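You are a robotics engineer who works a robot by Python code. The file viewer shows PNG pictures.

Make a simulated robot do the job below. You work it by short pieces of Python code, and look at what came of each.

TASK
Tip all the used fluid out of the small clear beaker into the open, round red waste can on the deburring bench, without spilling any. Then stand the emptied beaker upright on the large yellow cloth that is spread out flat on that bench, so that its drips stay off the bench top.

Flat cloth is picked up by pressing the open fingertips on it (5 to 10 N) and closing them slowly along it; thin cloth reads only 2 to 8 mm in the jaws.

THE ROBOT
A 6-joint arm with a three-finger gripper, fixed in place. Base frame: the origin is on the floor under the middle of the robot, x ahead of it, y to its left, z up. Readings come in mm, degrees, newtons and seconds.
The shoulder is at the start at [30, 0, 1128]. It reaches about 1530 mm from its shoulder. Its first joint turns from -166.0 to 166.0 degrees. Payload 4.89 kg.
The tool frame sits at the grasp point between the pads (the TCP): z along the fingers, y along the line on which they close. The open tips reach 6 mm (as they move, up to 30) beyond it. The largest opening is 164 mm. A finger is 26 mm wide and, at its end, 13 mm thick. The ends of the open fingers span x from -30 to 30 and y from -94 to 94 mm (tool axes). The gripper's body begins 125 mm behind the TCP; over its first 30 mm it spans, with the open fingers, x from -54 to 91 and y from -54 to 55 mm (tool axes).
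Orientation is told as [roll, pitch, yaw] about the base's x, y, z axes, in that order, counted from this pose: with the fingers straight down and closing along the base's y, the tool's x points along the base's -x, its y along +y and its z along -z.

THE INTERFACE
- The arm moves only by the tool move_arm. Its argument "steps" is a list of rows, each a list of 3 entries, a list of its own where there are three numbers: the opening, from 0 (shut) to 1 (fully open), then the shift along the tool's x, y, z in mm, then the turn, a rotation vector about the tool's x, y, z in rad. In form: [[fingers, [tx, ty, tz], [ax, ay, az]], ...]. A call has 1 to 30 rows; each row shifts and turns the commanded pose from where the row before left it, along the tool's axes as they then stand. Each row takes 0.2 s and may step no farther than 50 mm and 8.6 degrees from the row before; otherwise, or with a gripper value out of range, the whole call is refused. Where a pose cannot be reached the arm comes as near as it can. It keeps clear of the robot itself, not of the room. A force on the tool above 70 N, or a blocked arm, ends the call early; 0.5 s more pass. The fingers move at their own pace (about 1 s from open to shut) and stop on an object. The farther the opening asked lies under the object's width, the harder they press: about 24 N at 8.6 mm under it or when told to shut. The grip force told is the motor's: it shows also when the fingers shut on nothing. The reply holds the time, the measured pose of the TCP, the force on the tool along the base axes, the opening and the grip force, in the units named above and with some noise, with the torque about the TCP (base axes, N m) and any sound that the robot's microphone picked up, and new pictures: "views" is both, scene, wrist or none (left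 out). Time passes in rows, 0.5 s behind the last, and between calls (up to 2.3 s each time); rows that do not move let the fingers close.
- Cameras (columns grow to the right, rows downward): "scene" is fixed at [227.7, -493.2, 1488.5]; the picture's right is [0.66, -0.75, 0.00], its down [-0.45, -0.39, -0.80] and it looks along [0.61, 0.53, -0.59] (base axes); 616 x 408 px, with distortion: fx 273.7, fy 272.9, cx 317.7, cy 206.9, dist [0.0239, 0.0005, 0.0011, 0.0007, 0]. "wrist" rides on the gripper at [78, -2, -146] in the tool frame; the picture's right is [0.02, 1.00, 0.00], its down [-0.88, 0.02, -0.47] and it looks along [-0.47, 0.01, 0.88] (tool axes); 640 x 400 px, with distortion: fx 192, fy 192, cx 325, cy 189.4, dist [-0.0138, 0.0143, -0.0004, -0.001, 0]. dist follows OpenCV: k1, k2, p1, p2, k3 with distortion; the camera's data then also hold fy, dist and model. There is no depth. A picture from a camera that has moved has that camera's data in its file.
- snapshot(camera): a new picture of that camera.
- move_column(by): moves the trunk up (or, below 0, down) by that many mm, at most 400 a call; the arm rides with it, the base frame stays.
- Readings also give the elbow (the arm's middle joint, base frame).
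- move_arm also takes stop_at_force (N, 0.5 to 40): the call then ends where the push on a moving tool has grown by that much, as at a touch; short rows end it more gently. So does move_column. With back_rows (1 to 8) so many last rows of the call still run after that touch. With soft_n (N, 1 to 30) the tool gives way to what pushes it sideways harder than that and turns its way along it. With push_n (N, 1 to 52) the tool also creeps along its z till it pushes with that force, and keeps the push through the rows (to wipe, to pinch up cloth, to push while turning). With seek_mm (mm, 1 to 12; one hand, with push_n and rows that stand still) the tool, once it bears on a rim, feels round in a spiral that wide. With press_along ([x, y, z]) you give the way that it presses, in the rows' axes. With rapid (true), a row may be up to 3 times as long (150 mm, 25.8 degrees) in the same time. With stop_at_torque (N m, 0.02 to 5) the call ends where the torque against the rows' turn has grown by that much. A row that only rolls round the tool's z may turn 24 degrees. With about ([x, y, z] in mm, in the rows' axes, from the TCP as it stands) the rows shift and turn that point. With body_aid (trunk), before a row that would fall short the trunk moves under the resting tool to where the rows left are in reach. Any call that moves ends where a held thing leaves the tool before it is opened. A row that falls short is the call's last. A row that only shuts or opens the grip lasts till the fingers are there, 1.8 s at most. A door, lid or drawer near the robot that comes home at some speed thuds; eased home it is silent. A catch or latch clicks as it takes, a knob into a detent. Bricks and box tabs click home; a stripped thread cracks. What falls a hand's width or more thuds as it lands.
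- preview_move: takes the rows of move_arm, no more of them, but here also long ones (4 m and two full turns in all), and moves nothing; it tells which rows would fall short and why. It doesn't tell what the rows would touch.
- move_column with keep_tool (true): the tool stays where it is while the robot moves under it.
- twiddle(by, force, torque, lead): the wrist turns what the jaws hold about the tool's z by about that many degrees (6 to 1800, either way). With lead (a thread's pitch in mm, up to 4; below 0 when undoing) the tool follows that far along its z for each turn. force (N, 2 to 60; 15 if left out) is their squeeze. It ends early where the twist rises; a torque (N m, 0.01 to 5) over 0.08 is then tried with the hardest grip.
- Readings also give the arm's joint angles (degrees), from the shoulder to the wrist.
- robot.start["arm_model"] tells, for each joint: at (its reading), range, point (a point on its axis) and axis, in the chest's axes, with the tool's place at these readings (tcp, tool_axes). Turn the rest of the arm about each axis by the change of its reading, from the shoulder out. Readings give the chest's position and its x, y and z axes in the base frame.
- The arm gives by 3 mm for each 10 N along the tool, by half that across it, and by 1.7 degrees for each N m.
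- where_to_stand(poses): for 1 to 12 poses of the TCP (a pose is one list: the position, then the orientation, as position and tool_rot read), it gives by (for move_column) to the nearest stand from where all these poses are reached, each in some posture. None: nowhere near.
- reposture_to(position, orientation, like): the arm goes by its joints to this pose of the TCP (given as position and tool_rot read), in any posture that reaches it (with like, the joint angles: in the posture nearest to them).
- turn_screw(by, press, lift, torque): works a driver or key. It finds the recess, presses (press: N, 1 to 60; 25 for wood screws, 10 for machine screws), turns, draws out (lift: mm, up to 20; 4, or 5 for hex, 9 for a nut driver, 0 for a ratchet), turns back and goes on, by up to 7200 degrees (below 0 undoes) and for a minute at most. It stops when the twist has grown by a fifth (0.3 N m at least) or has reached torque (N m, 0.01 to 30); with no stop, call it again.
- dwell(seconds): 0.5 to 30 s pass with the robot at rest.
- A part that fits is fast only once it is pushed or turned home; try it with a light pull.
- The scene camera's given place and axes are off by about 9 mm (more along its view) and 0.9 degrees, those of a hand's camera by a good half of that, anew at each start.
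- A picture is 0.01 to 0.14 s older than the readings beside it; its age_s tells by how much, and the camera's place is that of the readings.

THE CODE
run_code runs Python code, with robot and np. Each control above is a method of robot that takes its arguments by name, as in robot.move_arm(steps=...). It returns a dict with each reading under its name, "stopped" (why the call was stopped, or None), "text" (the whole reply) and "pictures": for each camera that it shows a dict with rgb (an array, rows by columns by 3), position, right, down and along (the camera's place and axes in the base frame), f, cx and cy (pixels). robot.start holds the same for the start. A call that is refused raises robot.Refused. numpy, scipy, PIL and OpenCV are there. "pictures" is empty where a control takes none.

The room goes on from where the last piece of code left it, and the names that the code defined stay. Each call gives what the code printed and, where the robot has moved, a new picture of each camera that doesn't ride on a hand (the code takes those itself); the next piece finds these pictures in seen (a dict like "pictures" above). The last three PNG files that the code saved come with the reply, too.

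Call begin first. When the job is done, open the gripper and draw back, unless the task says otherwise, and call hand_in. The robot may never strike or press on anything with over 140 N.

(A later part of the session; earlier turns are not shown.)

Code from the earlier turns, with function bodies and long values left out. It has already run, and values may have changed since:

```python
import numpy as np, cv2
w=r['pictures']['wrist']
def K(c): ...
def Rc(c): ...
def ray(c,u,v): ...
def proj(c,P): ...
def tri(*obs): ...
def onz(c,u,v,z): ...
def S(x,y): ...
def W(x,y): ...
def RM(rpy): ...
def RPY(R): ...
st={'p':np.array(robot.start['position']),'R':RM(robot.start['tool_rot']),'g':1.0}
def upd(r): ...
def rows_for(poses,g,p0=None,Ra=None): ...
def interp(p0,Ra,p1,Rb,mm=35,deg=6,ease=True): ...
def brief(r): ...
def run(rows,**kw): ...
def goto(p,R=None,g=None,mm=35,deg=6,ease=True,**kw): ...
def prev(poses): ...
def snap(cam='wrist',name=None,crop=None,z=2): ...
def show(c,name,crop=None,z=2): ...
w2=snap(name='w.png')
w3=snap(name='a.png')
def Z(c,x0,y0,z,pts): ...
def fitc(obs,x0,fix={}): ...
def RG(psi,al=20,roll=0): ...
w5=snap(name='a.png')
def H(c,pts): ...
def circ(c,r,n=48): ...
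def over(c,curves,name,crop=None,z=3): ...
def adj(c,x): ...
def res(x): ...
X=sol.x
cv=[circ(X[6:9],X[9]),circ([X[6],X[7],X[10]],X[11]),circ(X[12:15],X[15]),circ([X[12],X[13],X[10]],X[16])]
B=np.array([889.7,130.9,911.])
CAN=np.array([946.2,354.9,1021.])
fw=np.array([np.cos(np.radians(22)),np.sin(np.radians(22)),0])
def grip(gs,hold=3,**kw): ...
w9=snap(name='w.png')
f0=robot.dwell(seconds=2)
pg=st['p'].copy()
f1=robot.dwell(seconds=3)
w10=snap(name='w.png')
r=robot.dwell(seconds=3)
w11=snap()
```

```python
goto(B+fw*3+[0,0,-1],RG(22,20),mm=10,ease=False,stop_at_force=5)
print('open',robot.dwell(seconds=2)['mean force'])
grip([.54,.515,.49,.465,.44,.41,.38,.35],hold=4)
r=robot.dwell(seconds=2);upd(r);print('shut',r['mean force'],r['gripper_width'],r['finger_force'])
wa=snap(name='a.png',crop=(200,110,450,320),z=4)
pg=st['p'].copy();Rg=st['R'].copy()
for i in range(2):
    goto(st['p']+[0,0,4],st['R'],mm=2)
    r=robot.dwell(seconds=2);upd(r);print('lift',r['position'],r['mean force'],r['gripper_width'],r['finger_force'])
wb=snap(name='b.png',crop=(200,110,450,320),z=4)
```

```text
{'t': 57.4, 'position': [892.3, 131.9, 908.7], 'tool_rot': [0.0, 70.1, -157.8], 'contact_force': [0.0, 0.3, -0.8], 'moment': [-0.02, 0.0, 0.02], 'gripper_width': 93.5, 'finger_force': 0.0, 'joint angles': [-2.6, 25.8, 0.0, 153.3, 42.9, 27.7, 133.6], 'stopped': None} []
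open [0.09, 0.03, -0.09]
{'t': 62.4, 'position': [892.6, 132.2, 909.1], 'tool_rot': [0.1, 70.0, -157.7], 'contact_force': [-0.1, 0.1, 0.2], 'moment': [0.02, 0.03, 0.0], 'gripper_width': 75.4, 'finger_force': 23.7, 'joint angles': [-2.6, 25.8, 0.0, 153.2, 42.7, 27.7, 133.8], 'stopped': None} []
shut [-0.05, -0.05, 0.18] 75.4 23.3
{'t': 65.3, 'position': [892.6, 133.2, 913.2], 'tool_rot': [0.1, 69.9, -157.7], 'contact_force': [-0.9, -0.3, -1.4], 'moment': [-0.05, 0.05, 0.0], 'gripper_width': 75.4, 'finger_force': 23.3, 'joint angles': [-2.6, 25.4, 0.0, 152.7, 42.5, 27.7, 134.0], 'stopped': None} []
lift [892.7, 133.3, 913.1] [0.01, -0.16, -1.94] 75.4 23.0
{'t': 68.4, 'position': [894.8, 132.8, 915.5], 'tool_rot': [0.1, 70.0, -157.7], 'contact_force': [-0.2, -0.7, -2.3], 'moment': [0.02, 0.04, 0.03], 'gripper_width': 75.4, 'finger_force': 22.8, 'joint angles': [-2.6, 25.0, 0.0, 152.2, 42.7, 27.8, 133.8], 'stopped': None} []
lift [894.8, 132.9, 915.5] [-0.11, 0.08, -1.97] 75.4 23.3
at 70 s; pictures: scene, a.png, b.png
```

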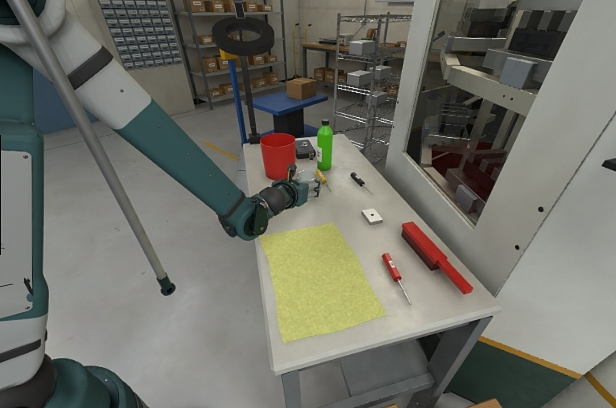

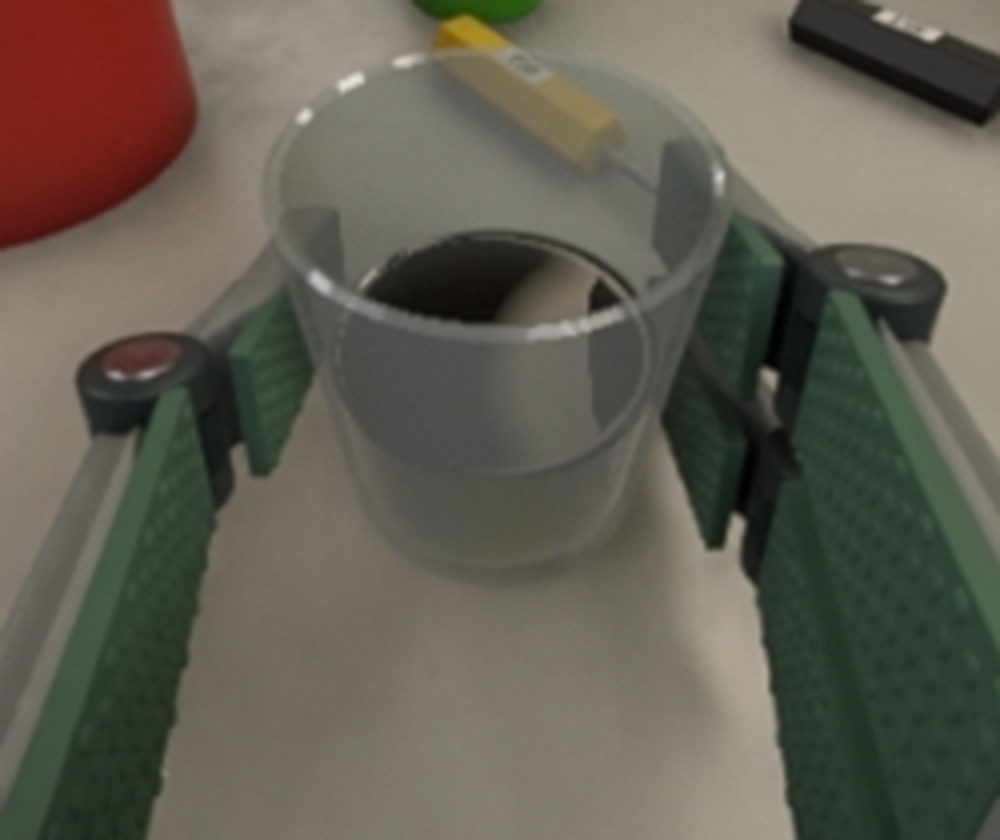

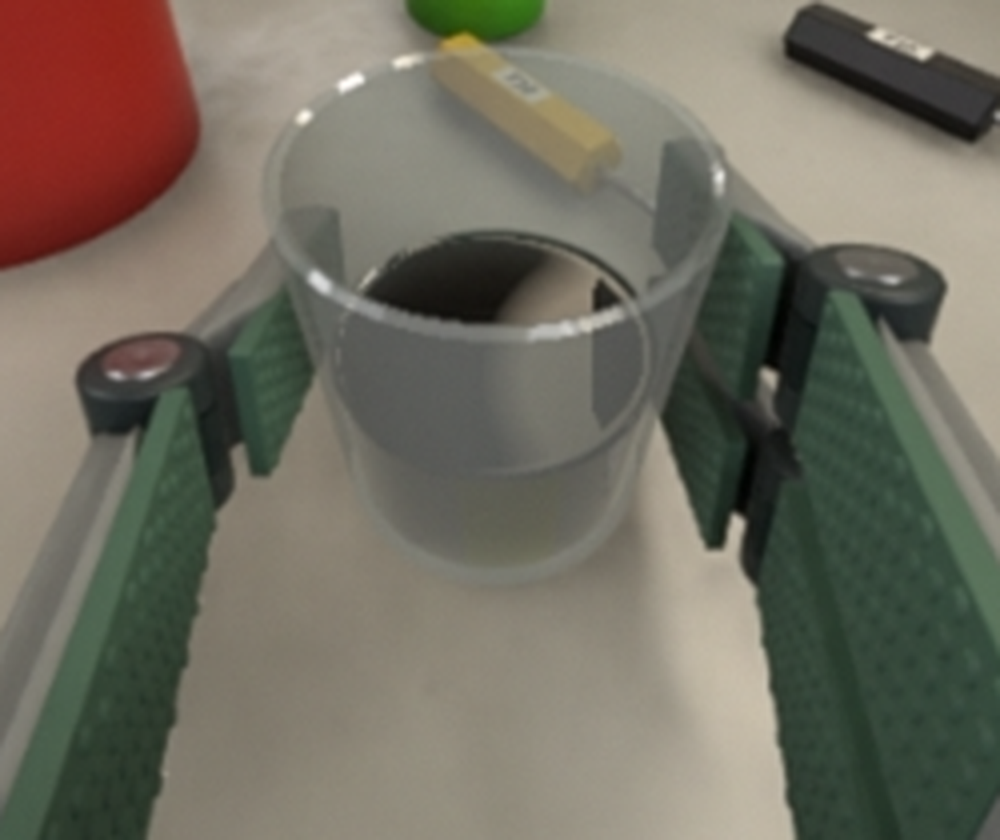

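```python
def weigh(t=2):
    r=robot.dwell(seconds=t);upd(r);print('weigh',r['position'],r['mean force'],r['gripper_width'],r['finger_force'],[l for l in r['text'].split('\n') if 'sound' in l]);return r
goto(pg+[0,0,22],RG(22,20),mm=6)
weigh(6)
goto(pg+[0,0,25],RG(22,20,15),deg=2.5)
weigh(2)
wc=snap(name='a.png',crop=(200,110,450,320),z=4)
goto(pg+[0,0,25],RG(22,20,0),deg=2.5)
weigh(2)
wd=snap(name='b.png',crop=(200,110,450,320),z=4)
```

```text
{'t': 71.6, 'position': [891.1, 131.8, 933.3], 'tool_rot': [0.1, 70.0, -157.7], 'contact_force': [0.3, 1.3, -1.8], 'moment': [-0.07, 0.01, 0.0], 'gripper_width': 75.4, 'finger_force': 23.5, 'joint angles': [-2.5, 23.2, 0.0, 150.4, 42.9, 27.8, 133.6], 'stopped': None} []
weigh [891.1, 131.8, 933.3] [0.18, -0.06, -1.89] 75.4 23.5 []
{'t': 79.6, 'position': [892.5, 132.1, 934.6], 'tool_rot': [34.9, 65.4, -120.2], 'contact_force': [-0.2, 0.1, -2.4], 'moment': [0.01, -0.01, 0.0], 'gripper_width': 75.4, 'finger_force': 24.1, 'joint angles': [-2.5, 23.2, 0.0, 150.3, 43.0, 27.9, 118.7], 'stopped': None} []
weigh [892.7, 132.2, 934.6] [-0.13, -0.23, -1.95] 75.4 23.2 []
{'t': 83.7, 'position': [892.9, 132.4, 933.0], 'tool_rot': [0.3, 69.9, -157.5], 'contact_force': [0.1, 0.1, -2.2], 'moment': [-0.02, 0.04, -0.02], 'gripper_width': 75.4, 'finger_force': 23.3, 'joint angles': [-2.6, 23.2, 0.0, 150.2, 42.2, 27.7, 134.2], 'stopped': None} []
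weigh [892.9, 132.4, 933.0] [-0.17, -0.06, -1.89] 75.4 23.3 []
at 86 s; pictures: scene, a.png, b.png
```

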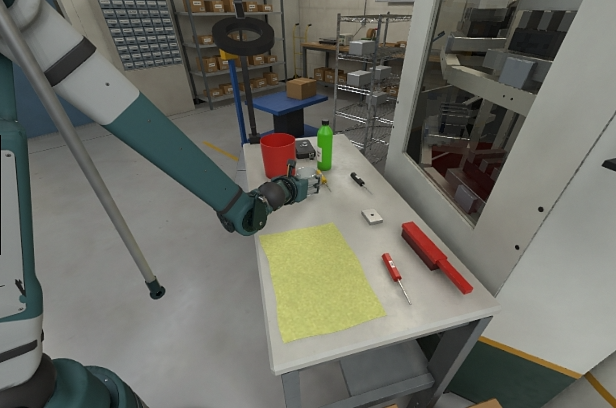

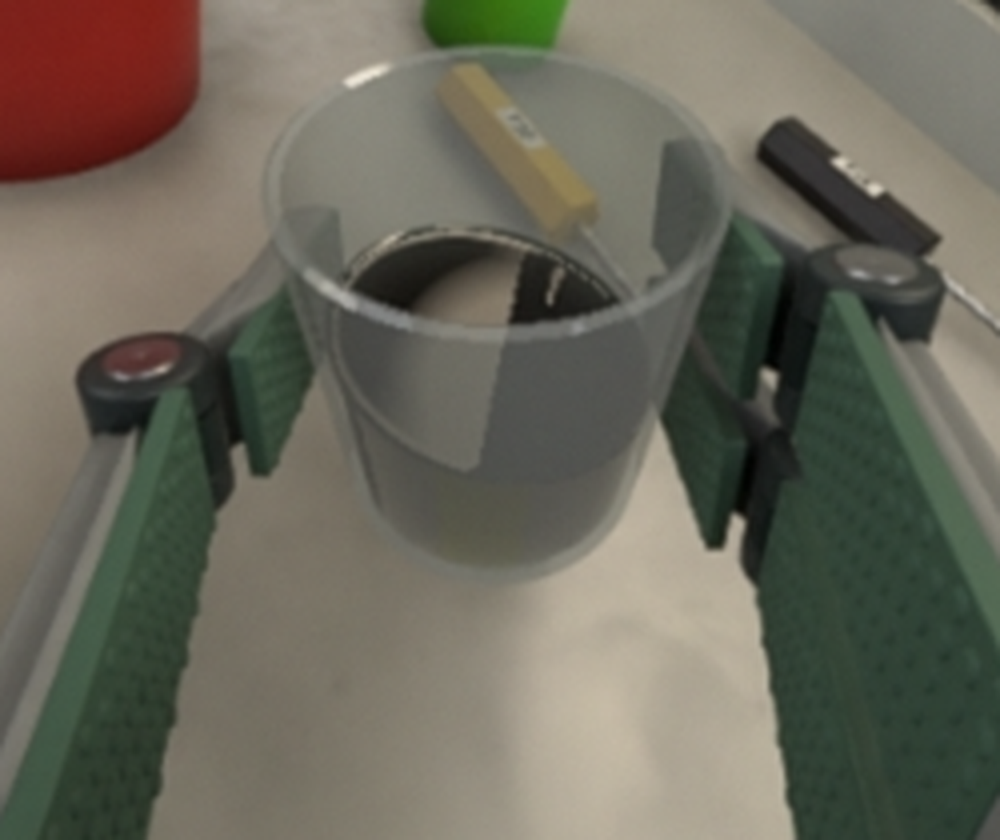

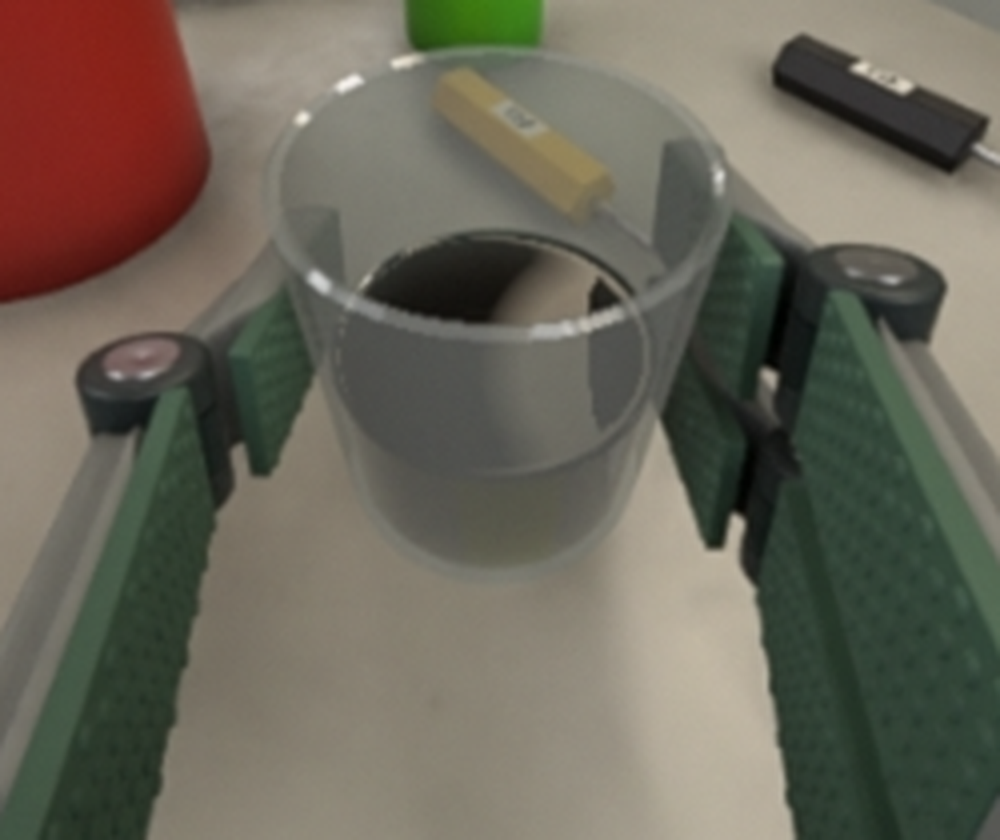

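```python
rimT=Rg.T@(np.array([889.7,130.9,951.6])-pg);axT=Rg.T@np.array([0,0,1.]);baseT=rimT-axT*89.5
print(rimT,axT.round(3).tolist())
e1=np.cross(axT,[0,1,0]);e1/=np.linalg.norm(e1);e2=np.cross(axT,e1)
a=np.linspace(0,2*np.pi,72,endpoint=False);ring=np.outer(np.cos(a),e1)+np.outer(np.sin(a),e2)
beakT=np.concatenate([baseT+(rimT-baseT)*t+ring*(36.5+2.5*t) for t in np.linspace(0,1,8)])
def box(x,y,z): return np.array(np.meshgrid(np.linspace(*x,5),np.linspace(*y,5),np.linspace(*z,7))).reshape(3,-1).T
handT=np.concatenate([box((-14,14),(-53,-38),(-30,28)),box((-17,17),(-66,-40),(-125,-22)),box((-32,32),(38,53),(-30,28)),box((-34,34),(40,66),(-125,-22)),box((-58,58),(-58,58),(-260,-125)),box((55,110),(-22,22),(-175,-125))])
PSI=35
def pour_pose(phi,psi=PSI):
    R=RG(psi,20,phi);b=R@axT
    ph=max(phi,30);Rq=RG(psi,20,ph);bq=Rq@axT
    d=np.array([0,0,-1.])+bq*bq[2];d/=np.linalg.norm(d);lipT=rimT+Rq.T@d*37
    h=bq.copy();h[2]=0;h/=np.linalg.norm(h)
    p=CAN-h*np.interp(phi,[40,90,130],[16,12,4])-R@lipT
    p[2]=CAN[2]+np.interp(phi,[0,45,75,100,145],[80,78,76,75,76])
    return p,R,p+R@lipT,np.degrees(np.arccos(b[2]))
rimC=circ(CAN,74,120)
for phi in [0,20,40,50,60,70,80,90,100,110,120,130,140,145]:
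    p,R,lip,tilt=pour_pose(phi)
    cl=[np.min(np.linalg.norm((p+P@R.T)[:,None]-rimC[None],axis=2)) for P in (beakT,handT)]
    print(phi,round(tilt),p,lip-CAN,np.array(cl))
prev([([892,132,1105],RG(22))]+[pour_pose(f)[:2] for f in [0,40,80,120,145]])
```

```text
[ 38.9   0.1 -17.5] [0.94, 0.001, -0.342]
0 0 [ 977.4  312.5 1101. ] [ 10.3 -12.2 122.5] [33.  44.3]
20 19 [ 988.2  306.  1100.1] [ 10.3 -12.2 107.6] [28.8 55.9]
40 37 [ 996.   304.4 1099.2] [ 10.7 -11.9  89.8] [19.3 39.1]
50 47 [ 997.9  306.  1098.7] [ 10.6 -10.9  80.3] [20.5 30.7]
60 56 [ 998.8  308.7 1098. ] [ 10.4 -10.   70.7] [25.8 23.2]
70 65 [ 998.6  312.5 1097.3] [10.2 -9.  61.3] [30.8 17.8]
80 74 [ 997.4  317.3 1096.8] [ 9.9 -8.1 52.6] [34.4 15.4]
90 83 [ 995.1  322.9 1096.4] [ 9.7 -7.1 44.8] [37.1 16.1]
100 92 [ 990.8  329.6 1096. ] [ 8.4 -5.4 37.8] [39.9 18.1]
110 101 [ 985.4  336.4 1096.2] [ 7.  -3.9 32.5] [44.2 21.5]
120 109 [ 979.   343.  1096.4] [ 5.5 -2.5 28.3] [48.4 25.3]
130 117 [ 971.8  348.8 1096.7] [ 3.8 -1.3 25.2] [53.5 29.7]
140 124 [ 966.   353.  1096.9] [ 3.9 -0.8 23.3] [54.8 33. ]
145 127 [ 963.2  354.7 1097. ] [ 4.  -0.5 22.7] [53.9 34.8]
every row is in reach
at 86 s; pictures: scene
```

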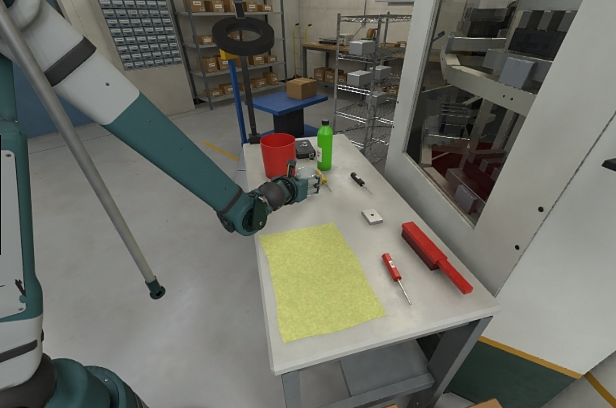

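```python
capP,e=tri(*[(adj(c,X),u,v) for c,u,v in H(w5,[(902,172)])+H(w2,[(718,660)])+H(w3,[(562,511)])]);print('cap',capP,e)
for phi in [0,30,50,70,90,120,145]:
    p,R,_,_=pour_pose(phi);P=p+np.r_[beakT,handT]@R.T
    print(phi,round(np.min(np.linalg.norm(P[:,:2]-capP[:2],axis=1))-35),end='; ')
goto([892,132,1103],RG(22),mm=20)
weigh(1)
p,R,_,_=pour_pose(0)
goto(p,R,mm=18,deg=2)
weigh(1.5)
we=snap();over(adj(we,X),cv[2:],'a.png',None,2)
```

```text
cap [1121.3  239.4 1087. ] [1.8, 1.0, 1.8]
0 62; 30 43; 50 38; 70 49; 90 65; 120 84; 145 102; {'t': 88.5, 'position': [892.8, 131.6, 1104.0], 'tool_rot': [-1.0, 70.3, -159.2], 'contact_force': [1.0, -0.1, -2.8], 'moment': [-0.01, 0.01, -0.01], 'gripper_width': 75.4, 'finger_force': 23.0, 'joint angles': [-2.7, 7.9, 0.0, 129.6, 42.3, 27.2, 134.7], 'stopped': None} []
weigh [892.7, 131.5, 1103.7] [-0.04, 0.05, -1.81] 75.4 23.4 []
{'t': 93.2, 'position': [976.4, 312.7, 1098.8], 'tool_rot': [0.7, 69.6, -144.3], 'contact_force': [-0.5, -0.1, -2.8], 'moment': [0.01, 0.03, -0.03], 'gripper_width': 75.4, 'finger_force': 23.5, 'joint angles': [-12.0, 19.0, 0.0, 126.2, 46.4, 30.3, 129.2], 'stopped': None} []
weigh [976.2, 312.5, 1098.7] [0.2, -0.01, -1.85] 75.4 23.0 []
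at 95 s; pictures: scene, a.png
```

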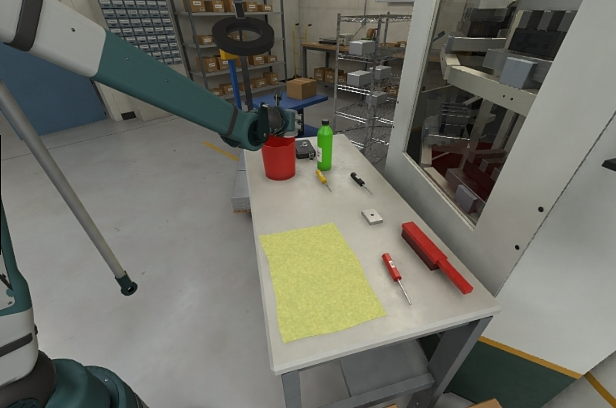

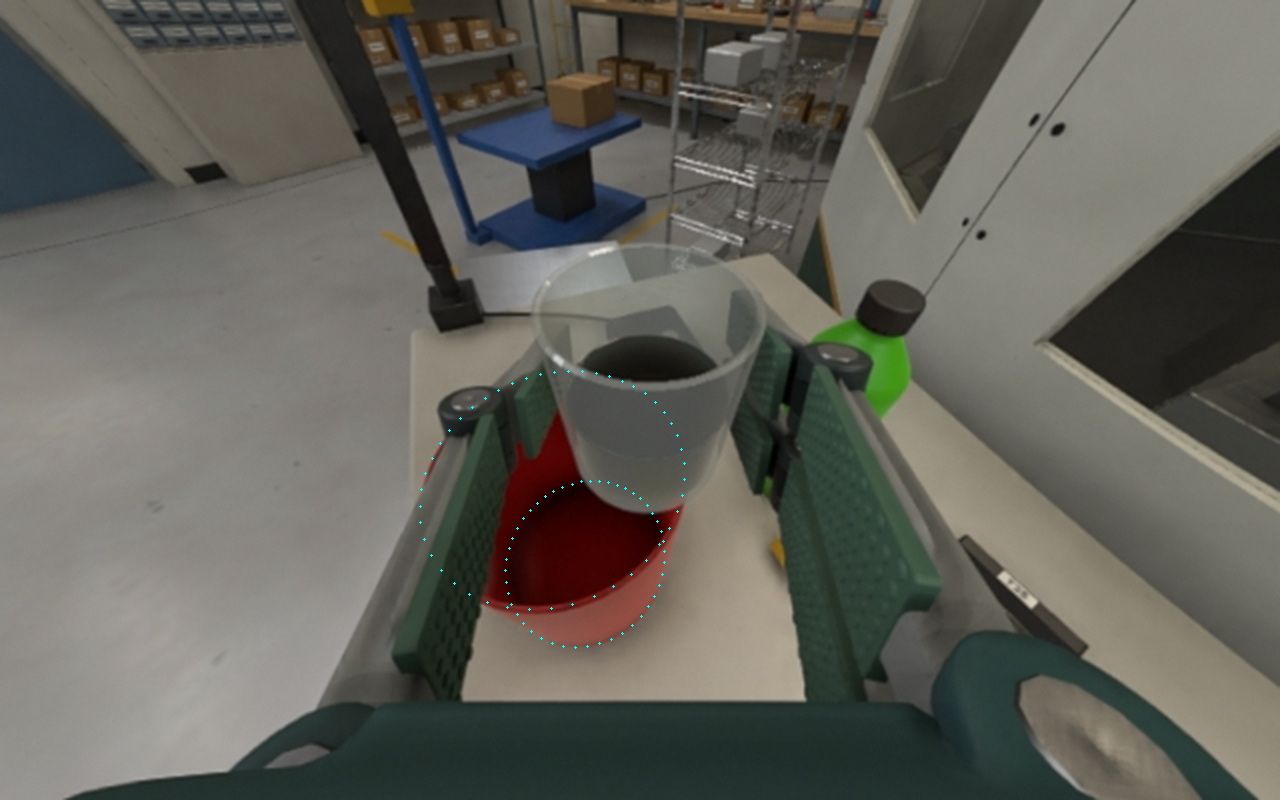

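```python
def pour_pose(phi,psi=PSI):
    R=RG(psi,20,phi);b=R@axT
    ph=max(phi,30);Rq=RG(psi,20,ph);bq=Rq@axT
    d=np.array([0,0,-1.])+bq*bq[2];d/=np.linalg.norm(d);lipT=rimT+Rq.T@d*37
    h=bq.copy();h[2]=0;h/=np.linalg.norm(h)
    p=CAN+h*np.interp(phi,[0,45,70,90,125],[-16,2,10,10,0])-R@lipT
    p[2]=CAN[2]+np.interp(phi,[0,45,75,100,145],[79,75,75,75,75])
    return p,R,p+R@lipT,np.degrees(np.arccos(b[2]))
for phi in [0,20,40,50,60,70,80,90,100,110,120,130,140,145]:
    p,R,lip,tilt=pour_pose(phi)
    cl=[np.min(np.linalg.norm((p+P@R.T)[:,None]-rimC[None],axis=2)) for P in (beakT,handT)]
    print(phi,round(tilt),p,lip-CAN,np.array(cl))
def pour(phis,**kw): return run(rows_for([pour_pose(f)[:2] for f in phis],st['g']),**kw)
pour([1,3,6,9,12,15,18,21,24,27,30,33,36,38,39.5,40])
weigh(1.5)
wf=snap();over(adj(wf,X),cv[2:3],'a.png',None,2)
s3=snap('scene','b.png',(230,80,350,200),7)
```

```text
0 0 [ 977.4  312.5 1100. ] [ 10.3 -12.2 121.5] [32.  43.4]
20 19 [ 983.   312.1 1098.2] [  5.2  -6.1 105.7] [28.8 58.7]
40 37 [ 985.3  316.3 1096.4] [ 0.  0. 87.] [22.8 43.9]
50 47 [ 984.8  319.5 1096. ] [-2.5  2.6 77.6] [20.5 37.3]
60 56 [ 983.5  323.4 1096. ] [-4.9  4.7 68.7] [20.1 32.8]
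70 65 [ 981.   328.2 1096. ] [-7.5  6.6 60. ] [23.1 29.1]
80 74 [ 979.7  331.7 1096. ] [-7.8  6.3 51.8] [28.2 26.8]
90 83 [ 977.4  335.8 1096. ] [-8.1  5.9 44.4] [34.7 26. ]
100 92 [ 976.4  338.9 1096. ] [-6.   3.9 37.8] [41. 24.]
110 101 [ 974.6  342.4 1096. ] [-3.7  2.1 32.3] [46.5 25.3]
120 109 [ 972.2  346.1 1096. ] [-1.3  0.6 27.8] [50.6 28.5]
130 117 [ 968.   350.1 1096. ] [ 0.   0.  24.6] [54.9 31.8]
140 124 [ 962.1  353.9 1096. ] [ 0.   0.  22.4] [53.6 35.1]
145 127 [ 959.2  355.2 1096. ] [ 0.   0.  21.7] [52.6 36.6]
{'t': 98.3, 'position': [986.1, 315.7, 1096.4], 'tool_rot': [60.4, 46.1, -77.1], 'contact_force': [1.2, 0.0, -1.7], 'moment': [0.02, 0.0, 0.0], 'gripper_width': 75.4, 'finger_force': 23.5, 'joint angles': [-12.1, 20.0, 0.0, 126.3, 47.2, 30.2, 88.8], 'stopped': None} []
weigh [986.0, 315.8, 1096.4] [-0.02, 0.04, -2.07] 75.4 23.2 []
at 100 s; pictures: scene, a.png, b.png
```

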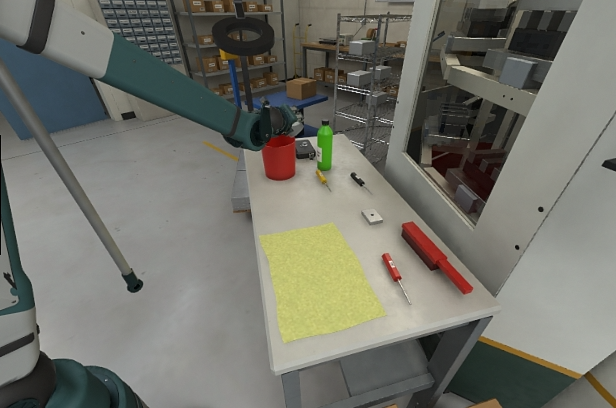

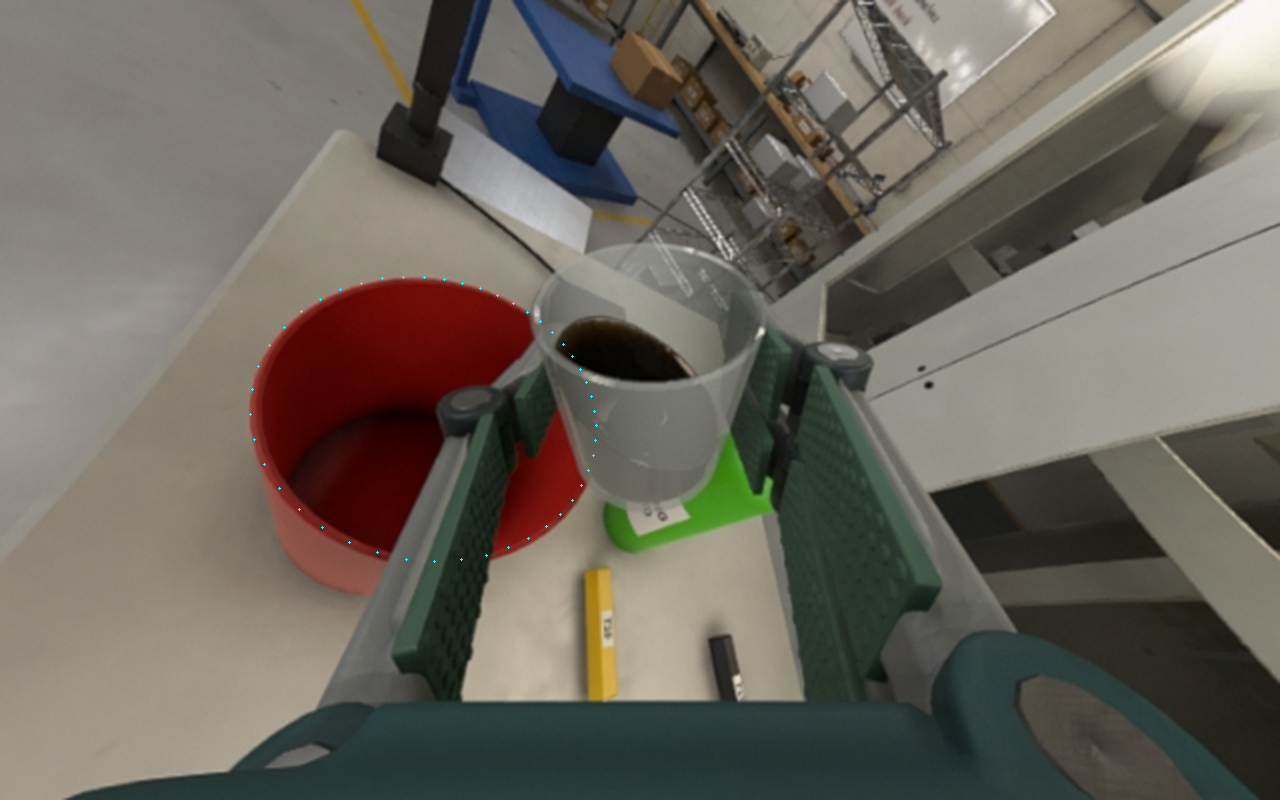

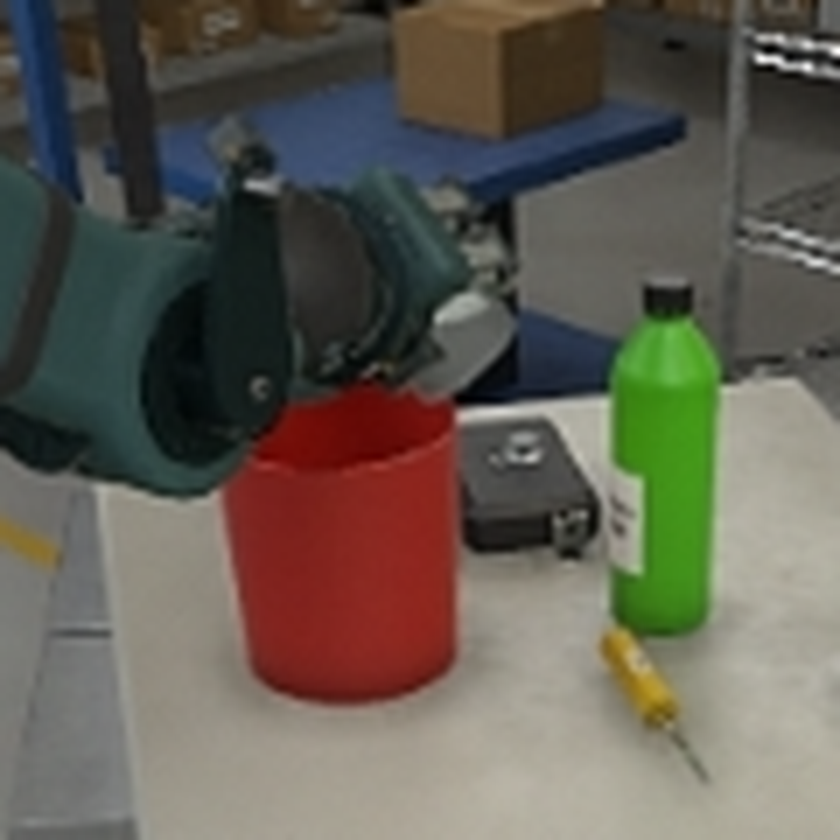

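```python
pour(np.linspace(41,70,19))
wg=snap(name='a.png',crop=(100,90,420,330),z=4)
s4=snap('scene','b.png',(230,80,350,200),7)
weigh(1.5)
```

```text
{'t': 104.2, 'position': [979.5, 328.2, 1096.7], 'tool_rot': [68.8, 19.0, -62.1], 'contact_force': [-0.3, -1.1, -1.1], 'moment': [-0.01, 0.01, 0.04], 'gripper_width': 75.4, 'finger_force': 23.1, 'joint angles': [-13.1, 19.8, 0.0, 126.3, 45.7, 29.5, 60.6], 'stopped': None} []
weigh [979.5, 328.1, 1096.7] [0.12, -0.05, -1.48] 75.4 23.2 []
at 107 s; pictures: scene, a.png, b.png
```

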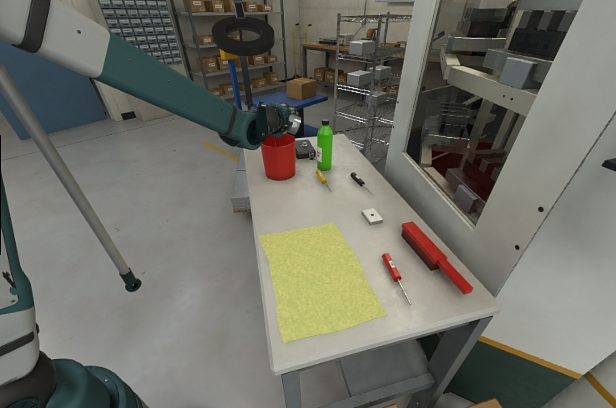

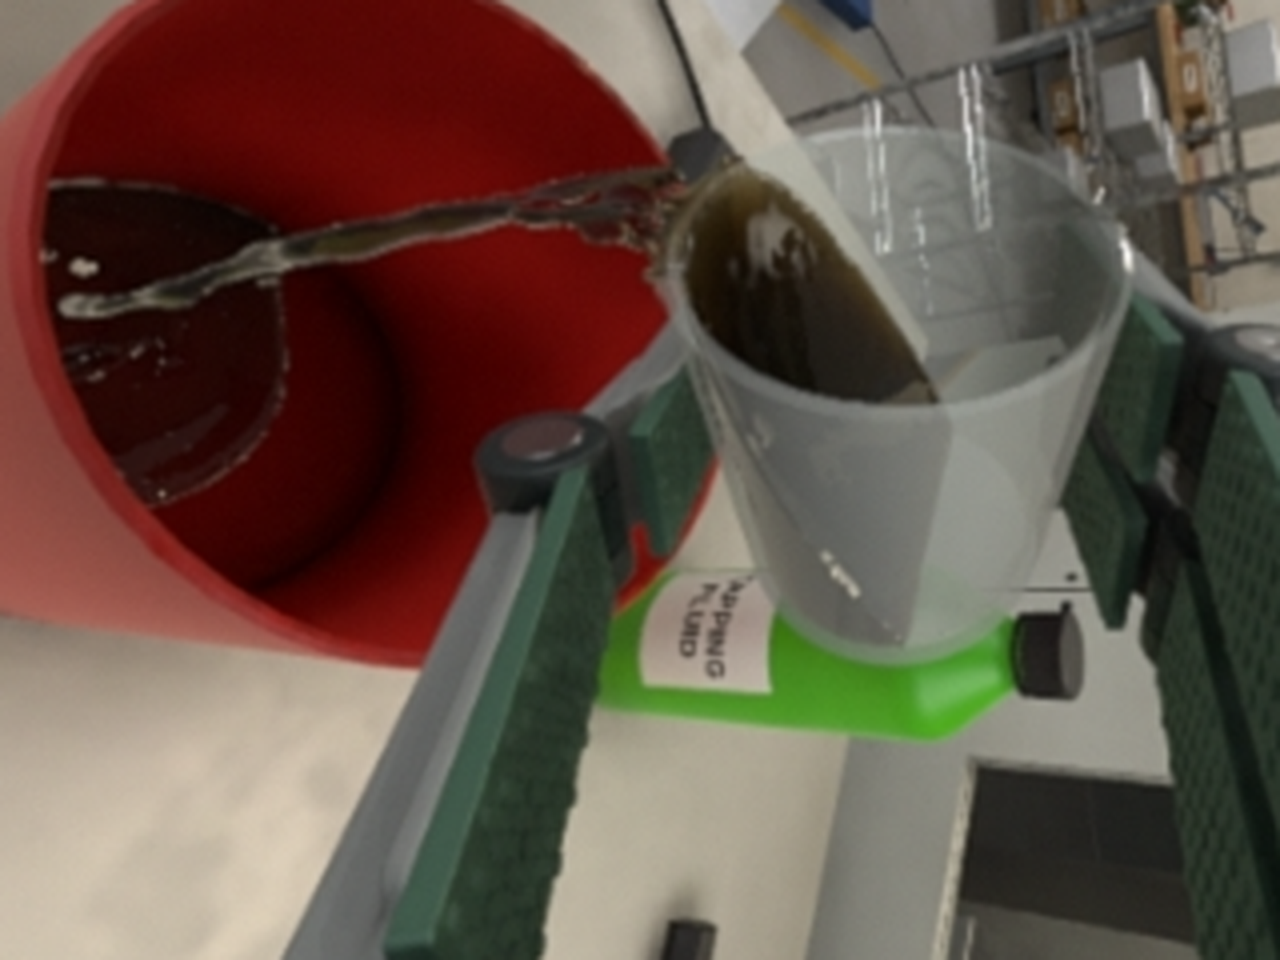

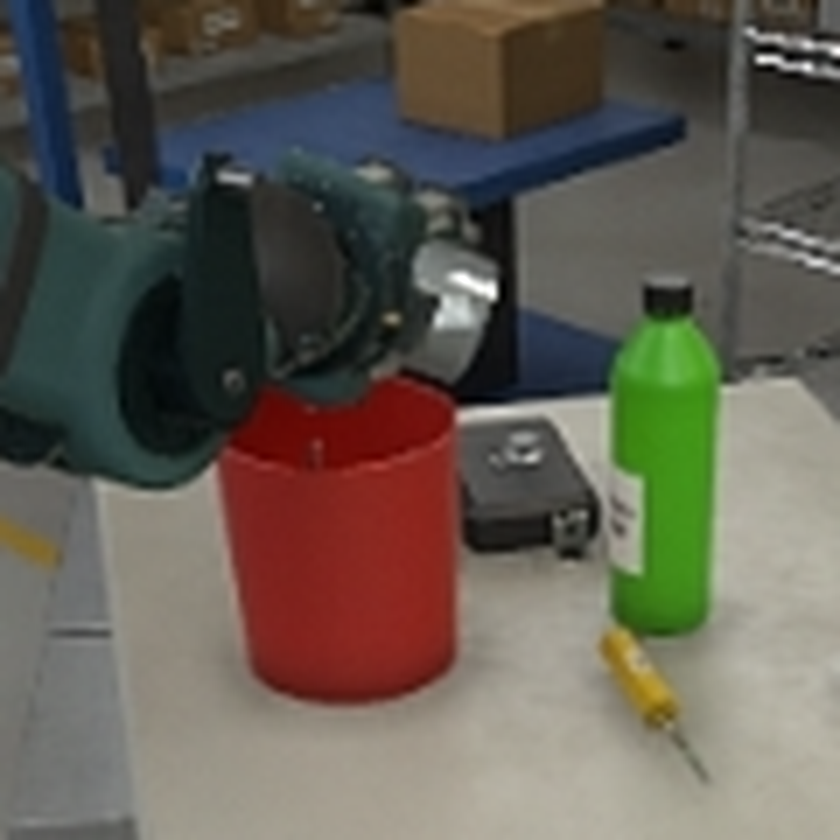

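```python
pour(np.linspace(71,100,22))
wh=snap(name='a.png',crop=(100,60,420,330),z=3)
pour(np.linspace(102,144,16))
weigh(3)
wi=snap(name='b.png',crop=(100,30,420,330),z=3)
weigh(8)
wj=snap(name='c.png',crop=(100,30,420,330),z=3)
```

```text
{'t': 113.9, 'position': [976.9, 339.3, 1095.4], 'tool_rot': [69.5, -9.6, -51.6], 'contact_force': [0.0, 0.0, -0.5], 'moment': [-0.02, 0.03, -0.02], 'gripper_width': 75.4, 'finger_force': 22.7, 'joint angles': [-14.1, 19.6, 0.0, 126.4, 43.7, 28.6, 32.3], 'stopped': None} []
{'t': 118.0, 'position': [958.6, 357.0, 1097.1], 'tool_rot': [58.4, -49.3, -30.1], 'contact_force': [-0.5, 0.5, 0.5], 'moment': [-0.01, 0.01, -0.03], 'gripper_width': 75.4, 'finger_force': 22.3, 'joint angles': [-15.5, 18.7, 0.0, 126.9, 42.7, 27.6, -9.8], 'stopped': None} []
weigh [958.8, 357.1, 1097.0] [0.03, -0.18, -0.48] 75.4 22.0 []
weigh [958.8, 357.1, 1097.0] [0.0, 0.09, -0.63] 75.4 22.4 []
at 130 s; pictures: scene, a.png, b.png, c.png
```

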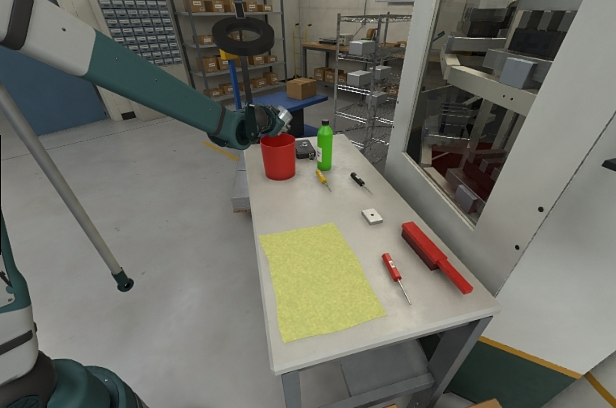

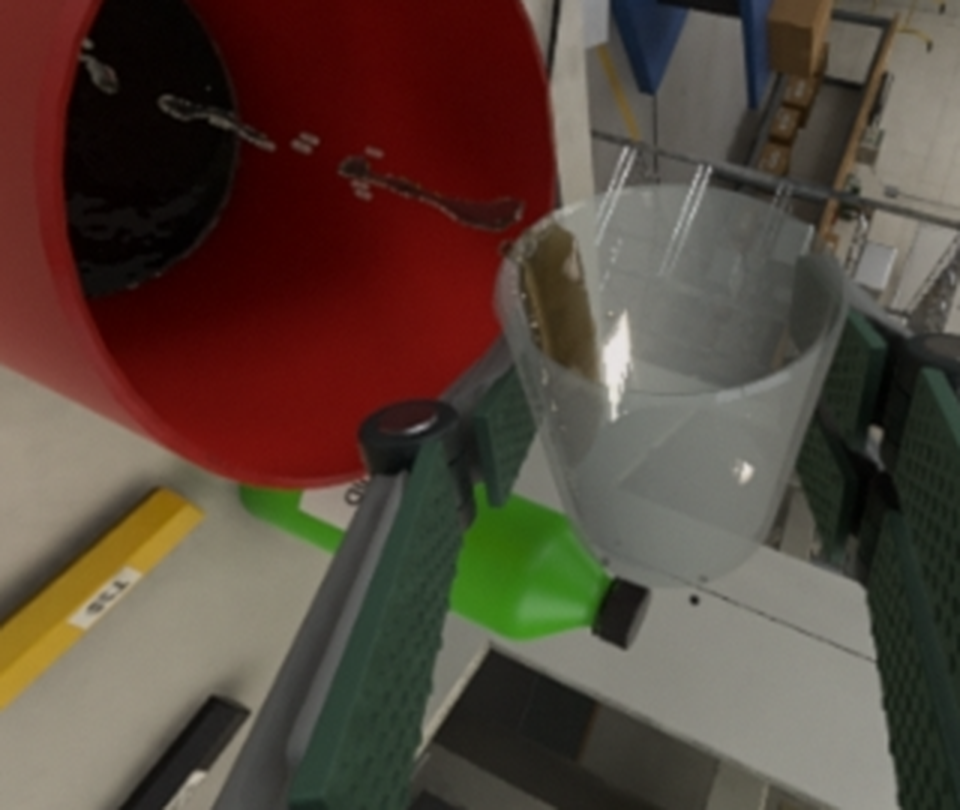

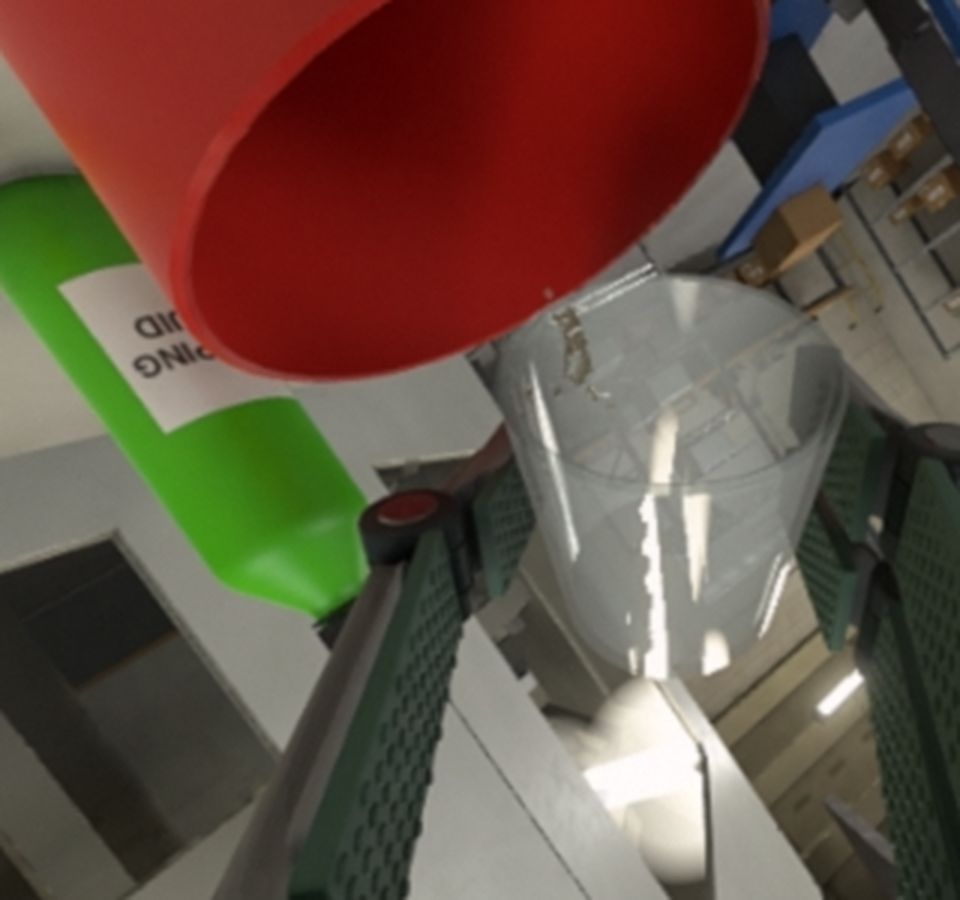

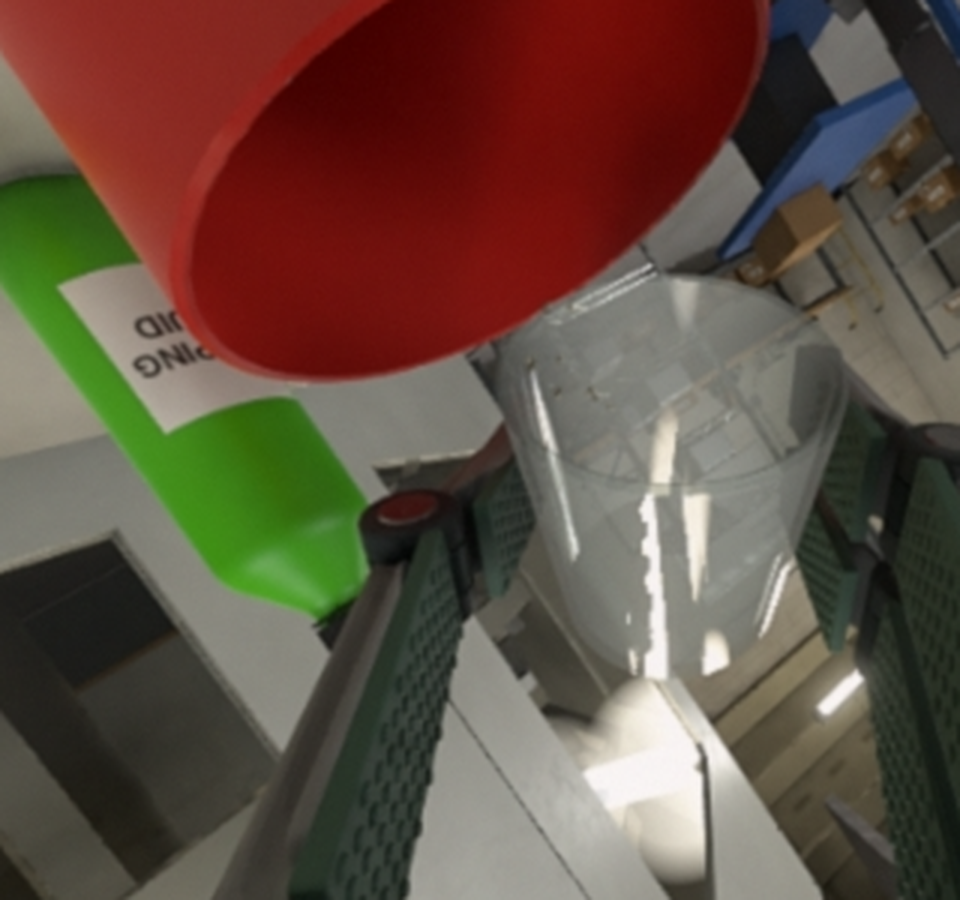

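```python
weigh(10)
wk=snap(name='a.png',crop=(240,100,410,270),z=6)
pour(np.linspace(141,0,30))
weigh(4)
wl=snap(name='b.png',crop=(190,100,430,340),z=4)
```

```text
weigh [958.8, 357.1, 1097.0] [0.0, -0.1, -0.65] 75.4 22.3 []
{'t': 146.0, 'position': [978.1, 310.5, 1099.4], 'tool_rot': [0.7, 70.2, -144.3], 'contact_force': [0.6, 0.3, -0.3], 'moment': [-0.01, 0.01, -0.02], 'gripper_width': 75.4, 'finger_force': 22.8, 'joint angles': [-11.8, 19.2, 0.0, 126.4, 47.6, 30.1, 128.1], 'stopped': None} []
weigh [978.0, 310.5, 1099.1] [-0.11, 0.02, -0.53] 75.4 21.9 []
at 150 s; pictures: scene, a.png, b.png
```

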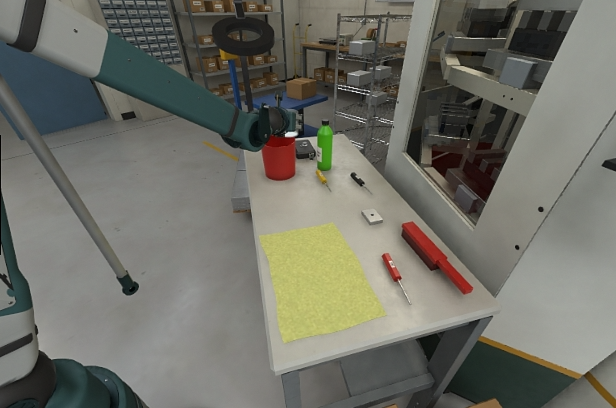

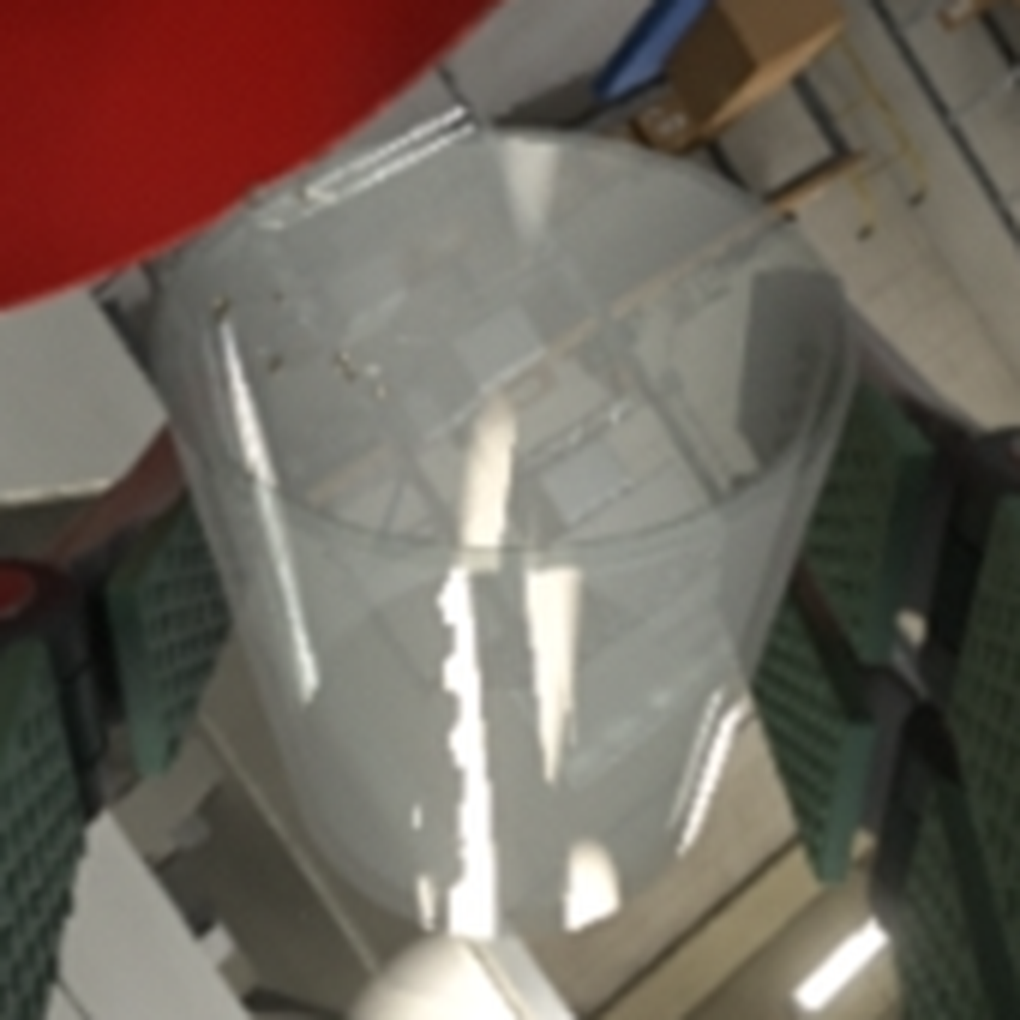

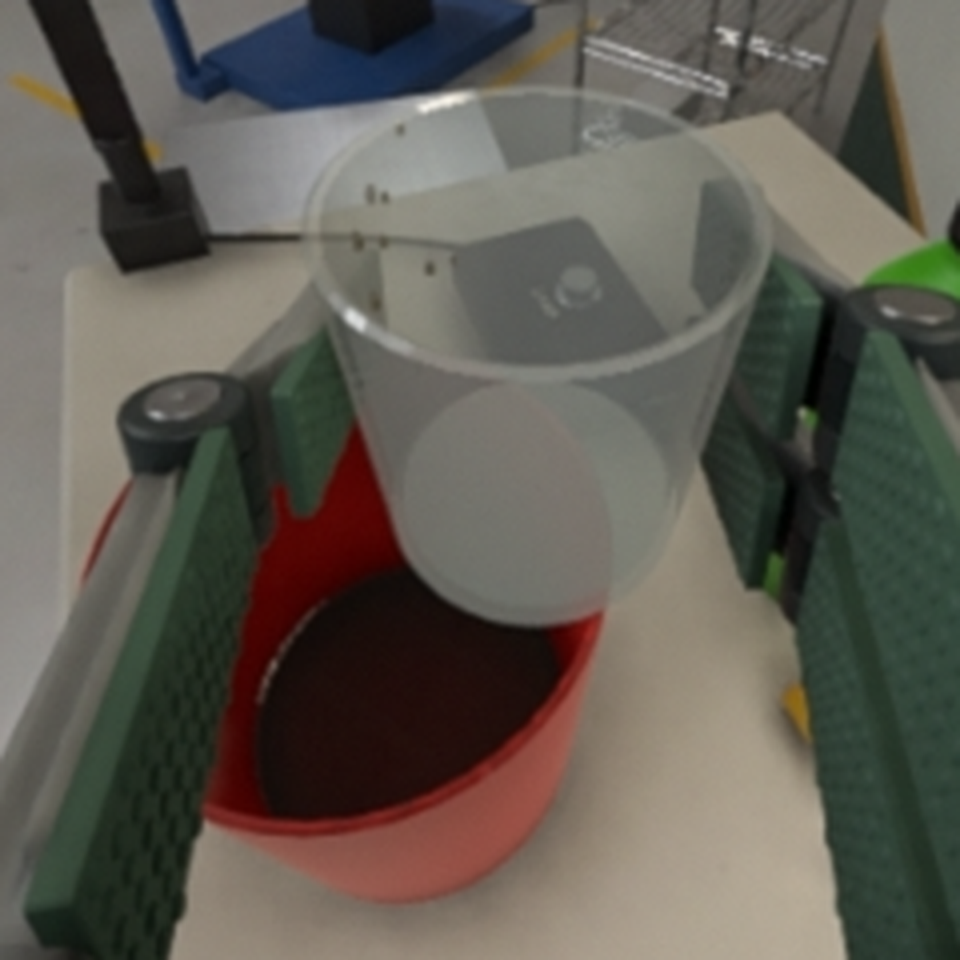

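```python
wA=adj(w,X)
cc=np.array([onz(wA,*W(*q)[1:],863) for q in [(556,320),(497,425),(286,333),(315,194)]]);print(cc,cc.mean(0))
CL=cc.mean(0)
tgt=np.array([CL[0]+6,CL[1]+2,0])
r=prev([([850,130,1099],RG(22)),(tgt+[0,0,1010],RG(3)),(tgt+[0,0,903],RG(3)),(tgt+[0,0,1060],RG(3))])
if 'every row' in r['text']:
    goto([850,130,1099],RG(22),mm=25,deg=3)
    goto(tgt+[0,0,1000],RG(3),mm=25,deg=3)
    weigh(1)
    wm=snap(name='w.png')
```

```text
[[ 611.7   85.5  863. ]
 [ 827.6  -51.   863. ]
 [ 642.  -376.3  863. ]
 [ 426.5 -241.6  863. ]] [ 626.9 -145.9  863. ]
every row is in reach
{'t': 153.1, 'position': [849.1, 132.1, 1101.3], 'tool_rot': [0.6, 69.9, -157.5], 'contact_force': [-0.1, -1.3, -1.0], 'moment': [-0.01, 0.05, 0.0], 'gripper_width': 75.4, 'finger_force': 22.2, 'joint angles': [-2.8, 4.1, 0.0, 130.2, 41.6, 27.6, 134.7], 'stopped': None} []
{'t': 158.0, 'position': [632.9, -144.5, 1001.1], 'tool_rot': [0.6, 70.0, -176.7], 'contact_force': [0.1, -0.3, -0.3], 'moment': [-0.01, 0.02, -0.07], 'gripper_width': 75.4, 'finger_force': 21.7, 'joint angles': [25.9, -4.7, 0.0, 145.6, 52.7, 34.3, 122.0], 'stopped': None} []
weigh [632.9, -144.4, 1001.1] [-0.13, -0.17, -0.62] 75.4 22.4 []
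at 159 s; pictures: scene, w.png
```

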